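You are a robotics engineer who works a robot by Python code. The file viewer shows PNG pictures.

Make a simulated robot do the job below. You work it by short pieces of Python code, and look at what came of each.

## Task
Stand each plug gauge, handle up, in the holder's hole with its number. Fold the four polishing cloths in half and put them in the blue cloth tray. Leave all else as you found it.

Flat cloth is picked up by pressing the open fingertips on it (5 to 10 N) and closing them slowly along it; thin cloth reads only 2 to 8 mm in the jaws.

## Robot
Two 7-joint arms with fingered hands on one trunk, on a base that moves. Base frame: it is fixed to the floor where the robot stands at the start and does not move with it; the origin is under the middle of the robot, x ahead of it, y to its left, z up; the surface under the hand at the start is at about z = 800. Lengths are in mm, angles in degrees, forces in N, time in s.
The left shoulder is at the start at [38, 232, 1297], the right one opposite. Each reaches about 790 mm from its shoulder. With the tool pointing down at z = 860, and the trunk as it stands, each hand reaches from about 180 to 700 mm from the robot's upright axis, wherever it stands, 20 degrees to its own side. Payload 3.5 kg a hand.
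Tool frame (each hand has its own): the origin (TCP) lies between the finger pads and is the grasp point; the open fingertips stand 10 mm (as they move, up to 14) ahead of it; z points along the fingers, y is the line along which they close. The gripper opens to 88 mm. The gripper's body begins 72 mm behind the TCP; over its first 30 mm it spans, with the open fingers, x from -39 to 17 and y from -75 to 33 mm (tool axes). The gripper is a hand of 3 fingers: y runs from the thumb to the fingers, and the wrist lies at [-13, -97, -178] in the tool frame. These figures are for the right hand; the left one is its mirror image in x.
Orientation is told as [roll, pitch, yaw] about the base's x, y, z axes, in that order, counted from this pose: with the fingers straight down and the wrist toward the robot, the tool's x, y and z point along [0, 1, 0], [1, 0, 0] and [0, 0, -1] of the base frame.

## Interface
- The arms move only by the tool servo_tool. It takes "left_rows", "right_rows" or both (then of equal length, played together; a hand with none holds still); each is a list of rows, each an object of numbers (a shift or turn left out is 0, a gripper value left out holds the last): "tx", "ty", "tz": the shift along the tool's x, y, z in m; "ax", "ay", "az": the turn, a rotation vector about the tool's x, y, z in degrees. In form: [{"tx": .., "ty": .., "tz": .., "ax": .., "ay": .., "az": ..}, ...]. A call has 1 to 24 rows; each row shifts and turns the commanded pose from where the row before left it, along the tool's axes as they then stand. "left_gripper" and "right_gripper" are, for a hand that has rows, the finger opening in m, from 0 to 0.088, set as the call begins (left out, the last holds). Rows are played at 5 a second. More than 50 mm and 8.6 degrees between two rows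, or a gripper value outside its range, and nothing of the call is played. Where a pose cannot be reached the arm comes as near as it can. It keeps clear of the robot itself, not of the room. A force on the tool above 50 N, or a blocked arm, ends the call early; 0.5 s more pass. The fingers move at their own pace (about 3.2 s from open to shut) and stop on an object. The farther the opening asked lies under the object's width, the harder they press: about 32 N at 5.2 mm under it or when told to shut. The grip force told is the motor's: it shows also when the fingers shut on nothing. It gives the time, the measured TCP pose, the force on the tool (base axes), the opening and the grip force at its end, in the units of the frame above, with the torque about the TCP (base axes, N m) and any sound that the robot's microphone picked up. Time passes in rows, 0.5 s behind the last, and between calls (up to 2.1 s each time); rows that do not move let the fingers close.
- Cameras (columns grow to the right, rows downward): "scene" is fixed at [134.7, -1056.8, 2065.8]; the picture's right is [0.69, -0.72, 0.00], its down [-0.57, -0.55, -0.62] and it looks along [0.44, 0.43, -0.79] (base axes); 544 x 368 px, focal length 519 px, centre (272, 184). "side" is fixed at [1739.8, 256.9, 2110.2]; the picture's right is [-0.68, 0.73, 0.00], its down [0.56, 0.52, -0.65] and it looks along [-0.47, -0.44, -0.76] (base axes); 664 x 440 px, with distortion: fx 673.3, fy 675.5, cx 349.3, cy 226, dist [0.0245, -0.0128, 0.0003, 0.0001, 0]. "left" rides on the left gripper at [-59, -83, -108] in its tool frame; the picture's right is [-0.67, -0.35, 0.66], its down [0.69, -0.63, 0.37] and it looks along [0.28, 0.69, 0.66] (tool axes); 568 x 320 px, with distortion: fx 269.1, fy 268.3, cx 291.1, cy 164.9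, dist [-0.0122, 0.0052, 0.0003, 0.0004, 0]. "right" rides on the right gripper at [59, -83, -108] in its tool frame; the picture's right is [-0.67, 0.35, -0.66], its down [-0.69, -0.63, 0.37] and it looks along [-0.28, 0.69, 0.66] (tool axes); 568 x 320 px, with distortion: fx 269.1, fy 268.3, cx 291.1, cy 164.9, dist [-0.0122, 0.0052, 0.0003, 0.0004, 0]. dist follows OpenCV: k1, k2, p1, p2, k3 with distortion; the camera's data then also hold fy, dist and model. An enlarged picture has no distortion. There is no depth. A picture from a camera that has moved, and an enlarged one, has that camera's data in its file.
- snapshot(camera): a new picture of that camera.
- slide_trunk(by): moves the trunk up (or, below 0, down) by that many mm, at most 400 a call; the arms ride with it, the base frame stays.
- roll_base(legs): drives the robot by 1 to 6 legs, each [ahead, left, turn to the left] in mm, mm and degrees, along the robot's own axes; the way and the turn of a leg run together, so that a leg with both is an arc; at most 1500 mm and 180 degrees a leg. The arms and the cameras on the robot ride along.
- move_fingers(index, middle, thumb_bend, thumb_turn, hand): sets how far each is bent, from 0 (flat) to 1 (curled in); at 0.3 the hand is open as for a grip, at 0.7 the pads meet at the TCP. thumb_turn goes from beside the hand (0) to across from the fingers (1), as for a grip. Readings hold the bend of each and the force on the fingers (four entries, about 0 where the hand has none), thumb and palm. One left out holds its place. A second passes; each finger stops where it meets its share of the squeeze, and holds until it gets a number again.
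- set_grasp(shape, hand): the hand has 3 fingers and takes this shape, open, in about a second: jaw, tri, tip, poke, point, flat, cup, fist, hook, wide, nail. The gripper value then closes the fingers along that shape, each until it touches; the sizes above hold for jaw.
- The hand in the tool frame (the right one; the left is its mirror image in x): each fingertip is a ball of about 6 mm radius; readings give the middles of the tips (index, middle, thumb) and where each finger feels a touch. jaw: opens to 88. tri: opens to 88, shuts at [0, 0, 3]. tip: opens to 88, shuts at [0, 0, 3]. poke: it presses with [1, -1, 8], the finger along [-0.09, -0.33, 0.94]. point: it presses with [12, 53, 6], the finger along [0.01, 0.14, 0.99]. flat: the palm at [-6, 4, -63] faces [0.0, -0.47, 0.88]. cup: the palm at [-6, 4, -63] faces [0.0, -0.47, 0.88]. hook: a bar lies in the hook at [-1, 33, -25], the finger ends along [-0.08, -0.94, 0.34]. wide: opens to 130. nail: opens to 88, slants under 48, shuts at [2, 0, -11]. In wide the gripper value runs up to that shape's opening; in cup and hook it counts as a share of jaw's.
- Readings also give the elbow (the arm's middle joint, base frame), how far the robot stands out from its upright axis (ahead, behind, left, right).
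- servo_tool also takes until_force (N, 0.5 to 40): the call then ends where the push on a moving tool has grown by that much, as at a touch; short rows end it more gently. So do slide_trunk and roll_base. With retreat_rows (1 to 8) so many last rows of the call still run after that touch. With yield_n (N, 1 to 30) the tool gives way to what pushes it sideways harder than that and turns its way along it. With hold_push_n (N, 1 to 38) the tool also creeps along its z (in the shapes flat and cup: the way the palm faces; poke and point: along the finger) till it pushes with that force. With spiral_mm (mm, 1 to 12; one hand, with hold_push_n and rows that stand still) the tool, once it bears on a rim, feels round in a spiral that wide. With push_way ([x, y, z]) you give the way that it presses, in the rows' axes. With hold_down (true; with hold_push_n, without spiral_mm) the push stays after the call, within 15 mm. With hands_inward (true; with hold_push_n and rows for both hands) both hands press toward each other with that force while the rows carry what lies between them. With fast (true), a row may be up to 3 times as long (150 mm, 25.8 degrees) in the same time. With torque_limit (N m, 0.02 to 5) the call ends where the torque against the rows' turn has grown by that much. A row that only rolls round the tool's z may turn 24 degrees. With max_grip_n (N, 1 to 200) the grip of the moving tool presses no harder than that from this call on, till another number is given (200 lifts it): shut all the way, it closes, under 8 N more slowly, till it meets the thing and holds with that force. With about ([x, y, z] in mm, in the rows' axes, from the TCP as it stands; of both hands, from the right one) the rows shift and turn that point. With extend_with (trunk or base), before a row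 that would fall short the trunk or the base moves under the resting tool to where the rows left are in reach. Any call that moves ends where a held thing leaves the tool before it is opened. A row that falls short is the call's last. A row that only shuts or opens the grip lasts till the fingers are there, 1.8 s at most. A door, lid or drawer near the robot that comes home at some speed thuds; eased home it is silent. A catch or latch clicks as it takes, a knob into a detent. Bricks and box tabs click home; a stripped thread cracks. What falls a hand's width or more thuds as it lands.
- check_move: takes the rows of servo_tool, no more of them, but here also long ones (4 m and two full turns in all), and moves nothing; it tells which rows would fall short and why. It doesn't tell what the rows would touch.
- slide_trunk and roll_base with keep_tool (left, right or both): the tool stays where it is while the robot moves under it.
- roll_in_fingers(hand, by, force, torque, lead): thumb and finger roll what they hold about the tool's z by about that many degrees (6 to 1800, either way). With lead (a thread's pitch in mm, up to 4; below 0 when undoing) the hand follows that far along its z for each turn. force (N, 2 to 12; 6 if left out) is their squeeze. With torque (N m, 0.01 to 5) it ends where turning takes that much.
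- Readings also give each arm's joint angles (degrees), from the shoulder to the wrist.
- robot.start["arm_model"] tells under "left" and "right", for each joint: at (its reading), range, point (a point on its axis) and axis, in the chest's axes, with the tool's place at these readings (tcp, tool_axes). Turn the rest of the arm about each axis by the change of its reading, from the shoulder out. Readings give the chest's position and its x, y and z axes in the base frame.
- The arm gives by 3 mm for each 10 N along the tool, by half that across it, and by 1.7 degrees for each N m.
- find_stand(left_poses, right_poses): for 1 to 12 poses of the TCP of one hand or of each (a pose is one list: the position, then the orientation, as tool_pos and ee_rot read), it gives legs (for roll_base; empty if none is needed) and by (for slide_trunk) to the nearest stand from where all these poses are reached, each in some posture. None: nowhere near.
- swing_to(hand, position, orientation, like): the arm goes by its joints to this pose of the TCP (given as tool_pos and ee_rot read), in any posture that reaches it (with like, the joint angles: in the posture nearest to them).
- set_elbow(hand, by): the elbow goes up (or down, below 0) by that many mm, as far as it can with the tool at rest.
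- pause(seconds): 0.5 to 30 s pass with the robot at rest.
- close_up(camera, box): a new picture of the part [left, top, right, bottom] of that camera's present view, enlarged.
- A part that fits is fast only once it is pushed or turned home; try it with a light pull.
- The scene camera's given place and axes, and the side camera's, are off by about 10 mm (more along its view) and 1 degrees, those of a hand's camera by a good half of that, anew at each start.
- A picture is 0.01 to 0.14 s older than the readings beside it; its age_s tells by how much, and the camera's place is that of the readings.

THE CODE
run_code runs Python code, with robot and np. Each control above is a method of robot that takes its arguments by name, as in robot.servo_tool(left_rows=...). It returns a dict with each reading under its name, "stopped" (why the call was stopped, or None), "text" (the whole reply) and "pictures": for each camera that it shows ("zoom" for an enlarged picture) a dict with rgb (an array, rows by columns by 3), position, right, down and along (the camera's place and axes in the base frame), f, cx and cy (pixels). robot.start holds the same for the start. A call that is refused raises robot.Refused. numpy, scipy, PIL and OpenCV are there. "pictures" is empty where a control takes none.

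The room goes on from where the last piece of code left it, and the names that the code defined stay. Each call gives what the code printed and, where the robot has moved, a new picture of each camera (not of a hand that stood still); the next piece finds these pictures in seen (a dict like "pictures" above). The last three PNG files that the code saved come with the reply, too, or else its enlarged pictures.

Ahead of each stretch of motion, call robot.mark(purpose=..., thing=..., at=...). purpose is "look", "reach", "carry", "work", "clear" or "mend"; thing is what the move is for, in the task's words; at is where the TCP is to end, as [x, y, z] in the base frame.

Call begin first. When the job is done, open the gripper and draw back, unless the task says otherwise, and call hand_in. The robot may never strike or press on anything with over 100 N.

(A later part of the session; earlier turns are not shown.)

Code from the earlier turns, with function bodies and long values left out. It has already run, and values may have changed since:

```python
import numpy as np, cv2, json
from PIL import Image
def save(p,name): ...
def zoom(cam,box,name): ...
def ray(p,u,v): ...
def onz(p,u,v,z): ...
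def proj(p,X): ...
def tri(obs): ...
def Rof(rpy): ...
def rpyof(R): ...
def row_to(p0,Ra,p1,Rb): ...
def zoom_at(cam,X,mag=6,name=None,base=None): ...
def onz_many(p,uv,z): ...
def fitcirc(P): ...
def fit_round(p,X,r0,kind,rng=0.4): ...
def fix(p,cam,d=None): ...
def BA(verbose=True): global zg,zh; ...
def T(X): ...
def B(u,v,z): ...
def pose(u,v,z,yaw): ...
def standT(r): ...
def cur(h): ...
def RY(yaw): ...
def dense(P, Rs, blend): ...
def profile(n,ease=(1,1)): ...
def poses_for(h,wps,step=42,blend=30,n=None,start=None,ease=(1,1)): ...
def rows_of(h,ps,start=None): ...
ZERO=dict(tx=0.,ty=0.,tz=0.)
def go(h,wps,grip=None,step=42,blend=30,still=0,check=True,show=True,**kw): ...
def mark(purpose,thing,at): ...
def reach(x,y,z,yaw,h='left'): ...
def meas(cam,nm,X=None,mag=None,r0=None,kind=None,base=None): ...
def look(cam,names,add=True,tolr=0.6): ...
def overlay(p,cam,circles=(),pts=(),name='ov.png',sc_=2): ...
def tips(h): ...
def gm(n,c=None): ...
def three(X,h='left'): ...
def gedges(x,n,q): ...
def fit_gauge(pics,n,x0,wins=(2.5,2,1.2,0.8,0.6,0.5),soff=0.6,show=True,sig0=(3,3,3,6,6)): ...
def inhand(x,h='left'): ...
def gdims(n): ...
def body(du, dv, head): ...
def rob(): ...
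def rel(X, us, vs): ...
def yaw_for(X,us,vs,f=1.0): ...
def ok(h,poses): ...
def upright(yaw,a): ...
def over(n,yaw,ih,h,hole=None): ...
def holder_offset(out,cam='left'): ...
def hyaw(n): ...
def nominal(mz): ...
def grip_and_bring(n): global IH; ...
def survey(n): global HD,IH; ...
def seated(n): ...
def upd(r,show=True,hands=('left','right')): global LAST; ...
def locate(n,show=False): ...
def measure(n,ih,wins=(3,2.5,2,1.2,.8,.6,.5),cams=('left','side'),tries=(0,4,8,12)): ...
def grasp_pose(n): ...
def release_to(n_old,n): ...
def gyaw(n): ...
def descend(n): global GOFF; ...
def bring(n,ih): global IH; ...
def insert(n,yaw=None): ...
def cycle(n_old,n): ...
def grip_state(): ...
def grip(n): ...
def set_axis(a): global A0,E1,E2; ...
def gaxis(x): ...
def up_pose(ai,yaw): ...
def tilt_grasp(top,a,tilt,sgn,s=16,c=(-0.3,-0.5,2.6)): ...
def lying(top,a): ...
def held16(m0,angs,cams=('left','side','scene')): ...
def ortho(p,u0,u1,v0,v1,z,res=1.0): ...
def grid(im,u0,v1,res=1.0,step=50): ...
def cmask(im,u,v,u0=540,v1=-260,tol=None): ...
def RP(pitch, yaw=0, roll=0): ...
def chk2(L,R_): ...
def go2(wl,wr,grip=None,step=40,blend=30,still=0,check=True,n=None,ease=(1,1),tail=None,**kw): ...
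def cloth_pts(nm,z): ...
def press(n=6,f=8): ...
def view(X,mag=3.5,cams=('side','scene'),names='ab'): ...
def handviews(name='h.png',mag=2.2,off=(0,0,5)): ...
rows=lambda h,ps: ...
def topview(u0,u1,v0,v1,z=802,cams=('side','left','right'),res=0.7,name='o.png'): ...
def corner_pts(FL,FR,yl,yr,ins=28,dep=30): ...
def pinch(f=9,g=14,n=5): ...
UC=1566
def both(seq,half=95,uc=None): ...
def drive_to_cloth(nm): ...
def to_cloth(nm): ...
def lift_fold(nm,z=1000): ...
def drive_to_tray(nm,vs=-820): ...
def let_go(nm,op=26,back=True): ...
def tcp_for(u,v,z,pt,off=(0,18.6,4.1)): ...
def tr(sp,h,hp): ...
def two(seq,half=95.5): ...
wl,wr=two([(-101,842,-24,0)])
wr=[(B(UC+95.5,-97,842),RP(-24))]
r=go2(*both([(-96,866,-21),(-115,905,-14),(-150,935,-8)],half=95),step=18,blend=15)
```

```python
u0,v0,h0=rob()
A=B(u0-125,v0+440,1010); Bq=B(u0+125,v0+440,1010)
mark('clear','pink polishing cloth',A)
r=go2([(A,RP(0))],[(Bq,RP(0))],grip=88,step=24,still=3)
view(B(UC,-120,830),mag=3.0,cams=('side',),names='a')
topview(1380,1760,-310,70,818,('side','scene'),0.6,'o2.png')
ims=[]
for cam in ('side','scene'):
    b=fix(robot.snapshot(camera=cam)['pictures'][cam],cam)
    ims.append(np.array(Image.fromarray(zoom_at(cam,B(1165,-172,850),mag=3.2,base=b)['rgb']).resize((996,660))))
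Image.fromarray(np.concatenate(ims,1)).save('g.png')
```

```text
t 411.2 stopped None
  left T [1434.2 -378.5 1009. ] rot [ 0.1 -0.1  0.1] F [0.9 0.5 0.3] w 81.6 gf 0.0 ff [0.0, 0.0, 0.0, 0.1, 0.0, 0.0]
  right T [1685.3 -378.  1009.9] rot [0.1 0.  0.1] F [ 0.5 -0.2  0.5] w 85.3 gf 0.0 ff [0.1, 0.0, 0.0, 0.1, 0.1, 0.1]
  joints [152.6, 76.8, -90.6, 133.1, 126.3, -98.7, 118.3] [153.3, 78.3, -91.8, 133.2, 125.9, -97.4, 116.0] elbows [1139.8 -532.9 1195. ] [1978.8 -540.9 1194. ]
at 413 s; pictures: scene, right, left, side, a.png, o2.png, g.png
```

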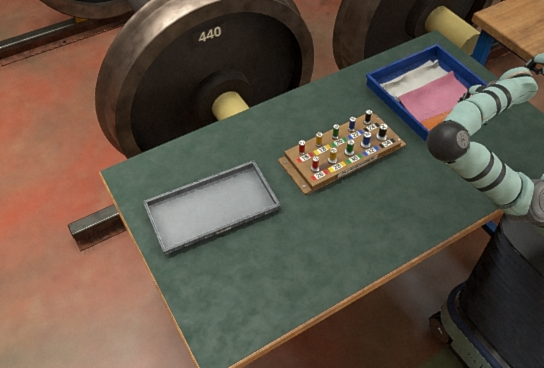

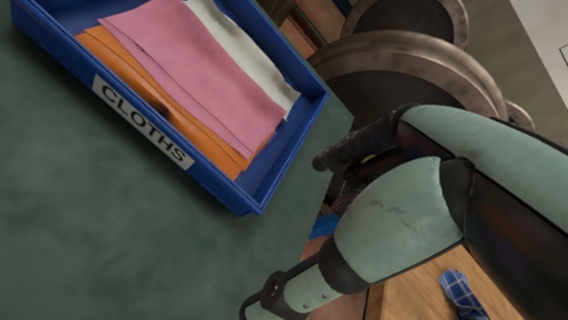

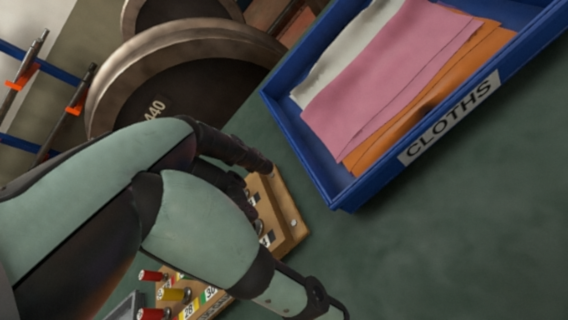

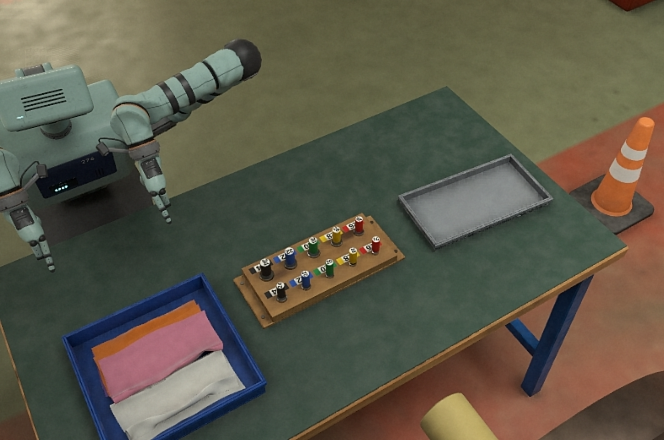

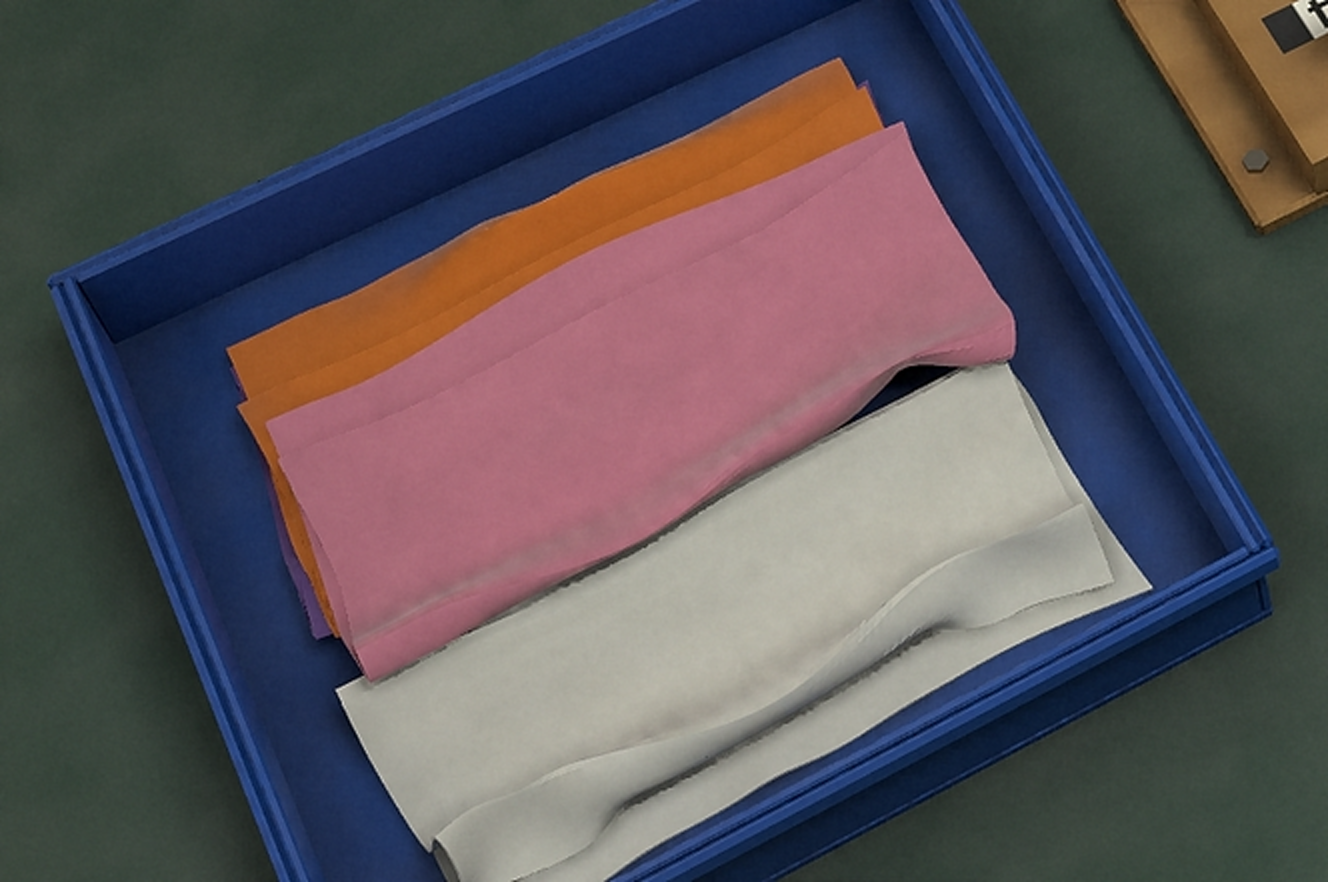

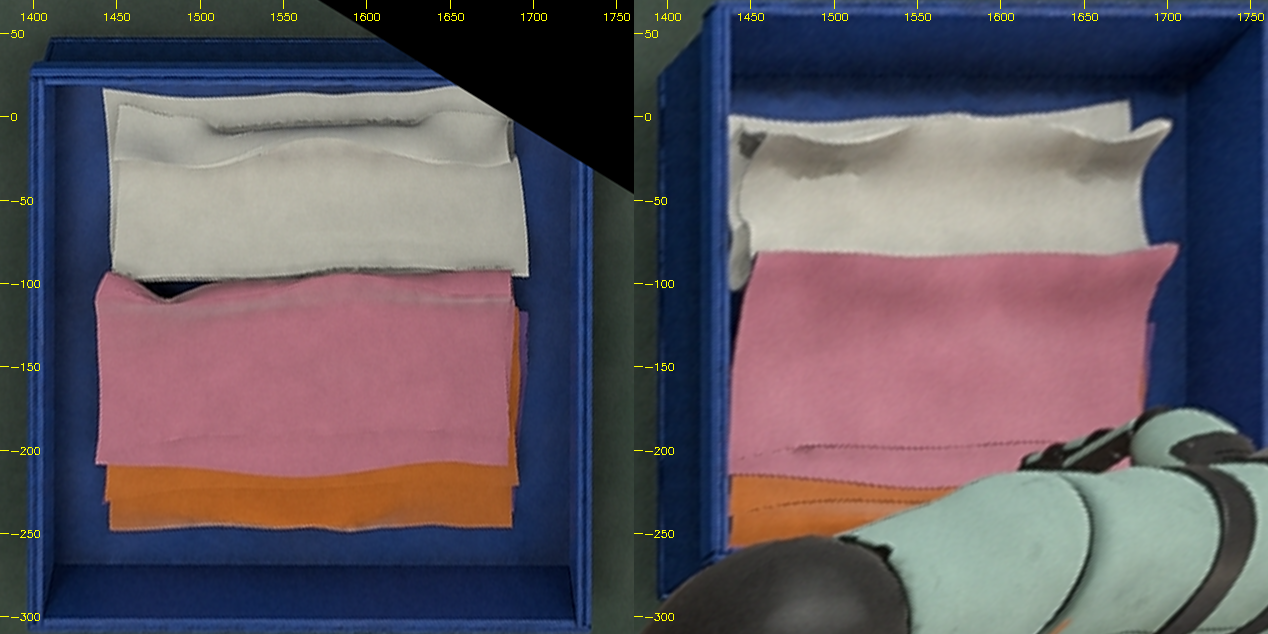

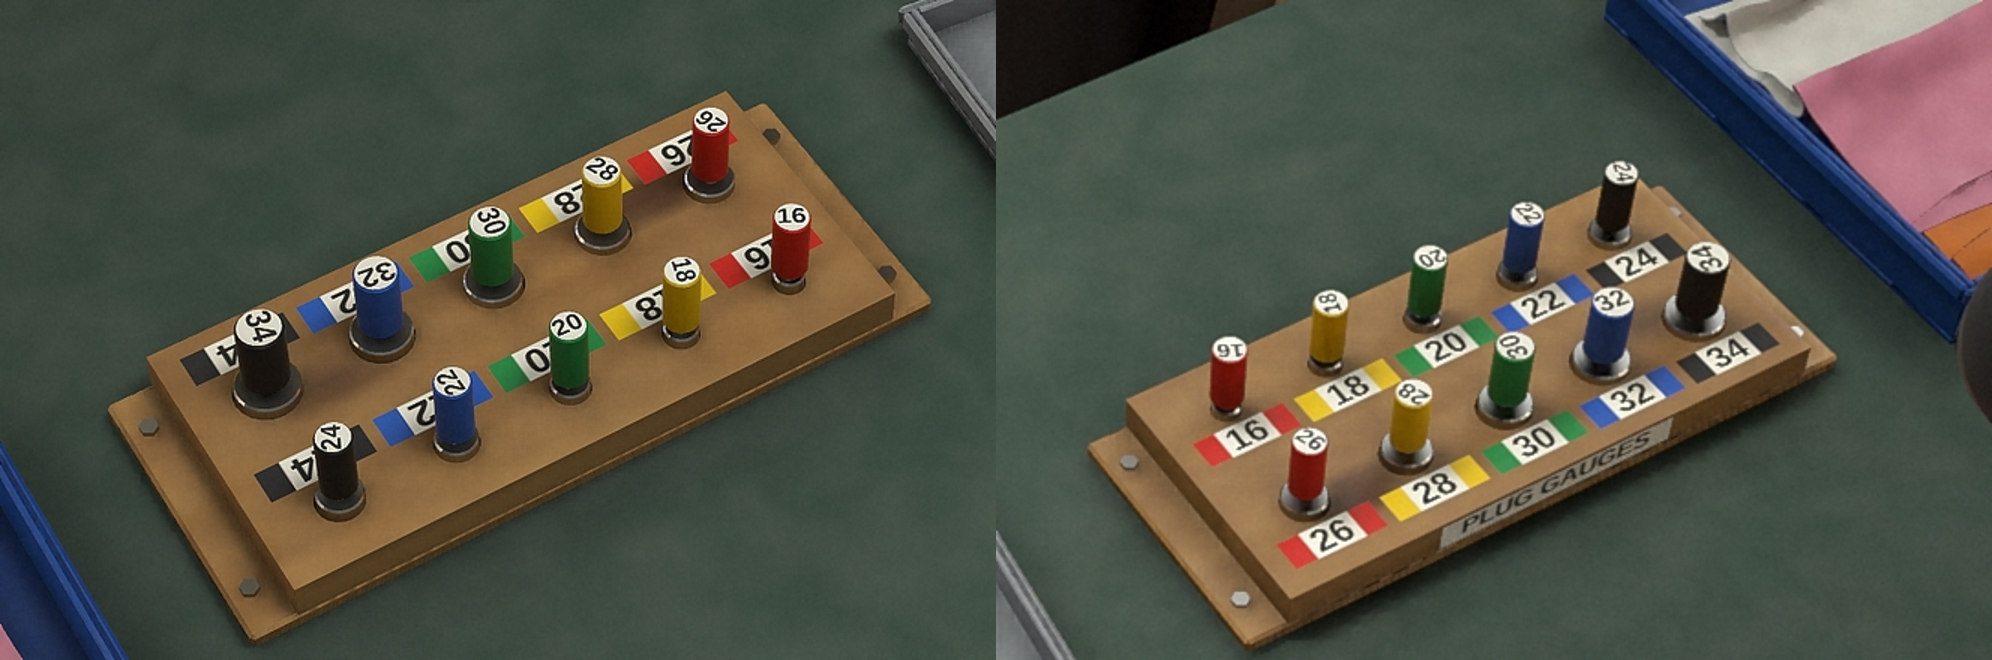

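```python
for cam,nm in (('side','a.png'),('scene','b.png')):
    s0=robot.start['pictures'][cam]['rgb']; s1=robot.snapshot(camera=cam)['pictures'][cam]['rgb']
    d=np.clip(np.abs(s0.astype(int)-s1.astype(int))*3,0,255).astype(np.uint8)
    Image.fromarray(np.concatenate([s0,s1,d],1)).save(nm)
```

```text
at 416 s; pictures: a.png, b.png
```

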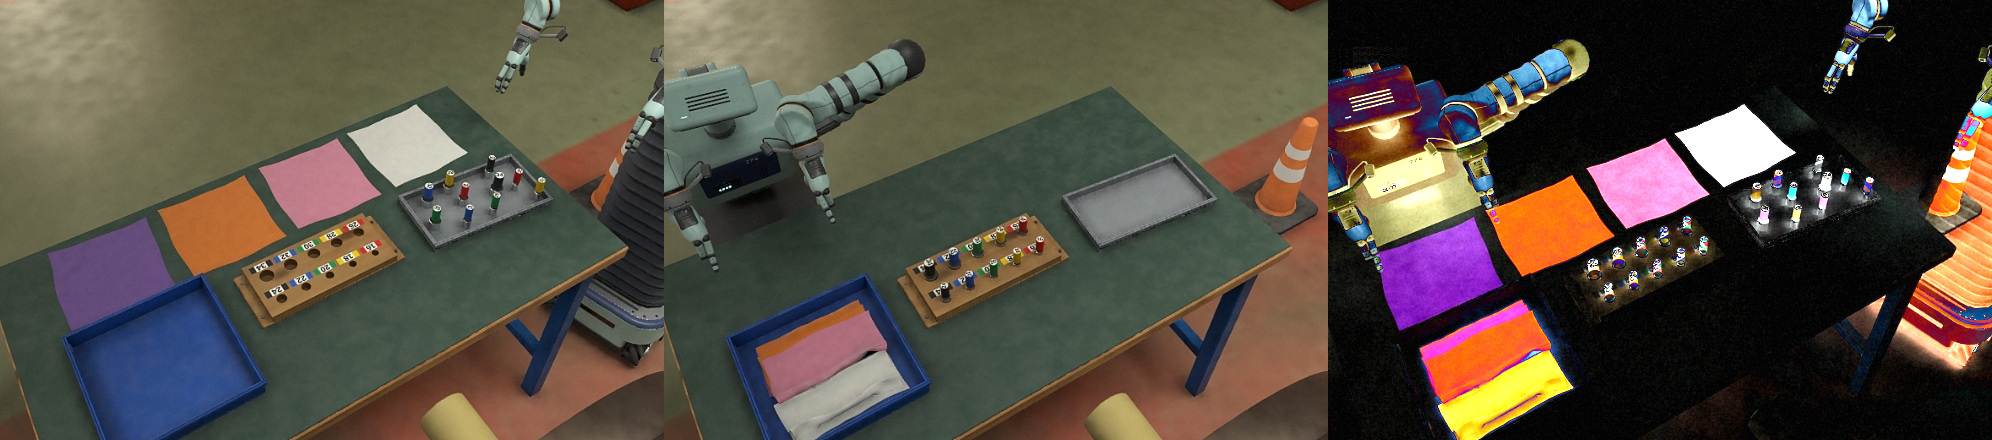

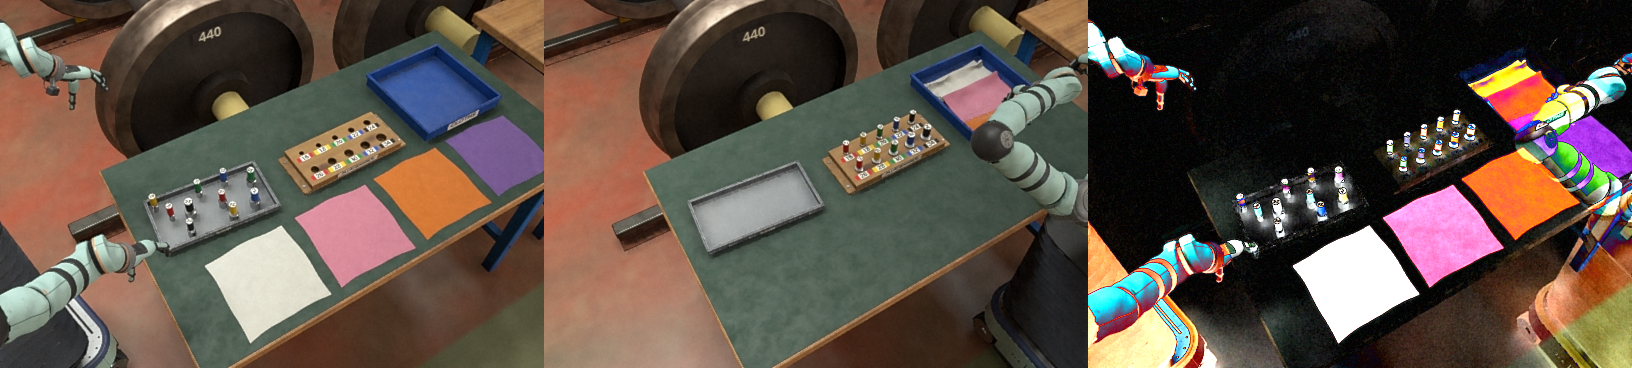

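Request:
hand_in()

```text
Handed in.
```

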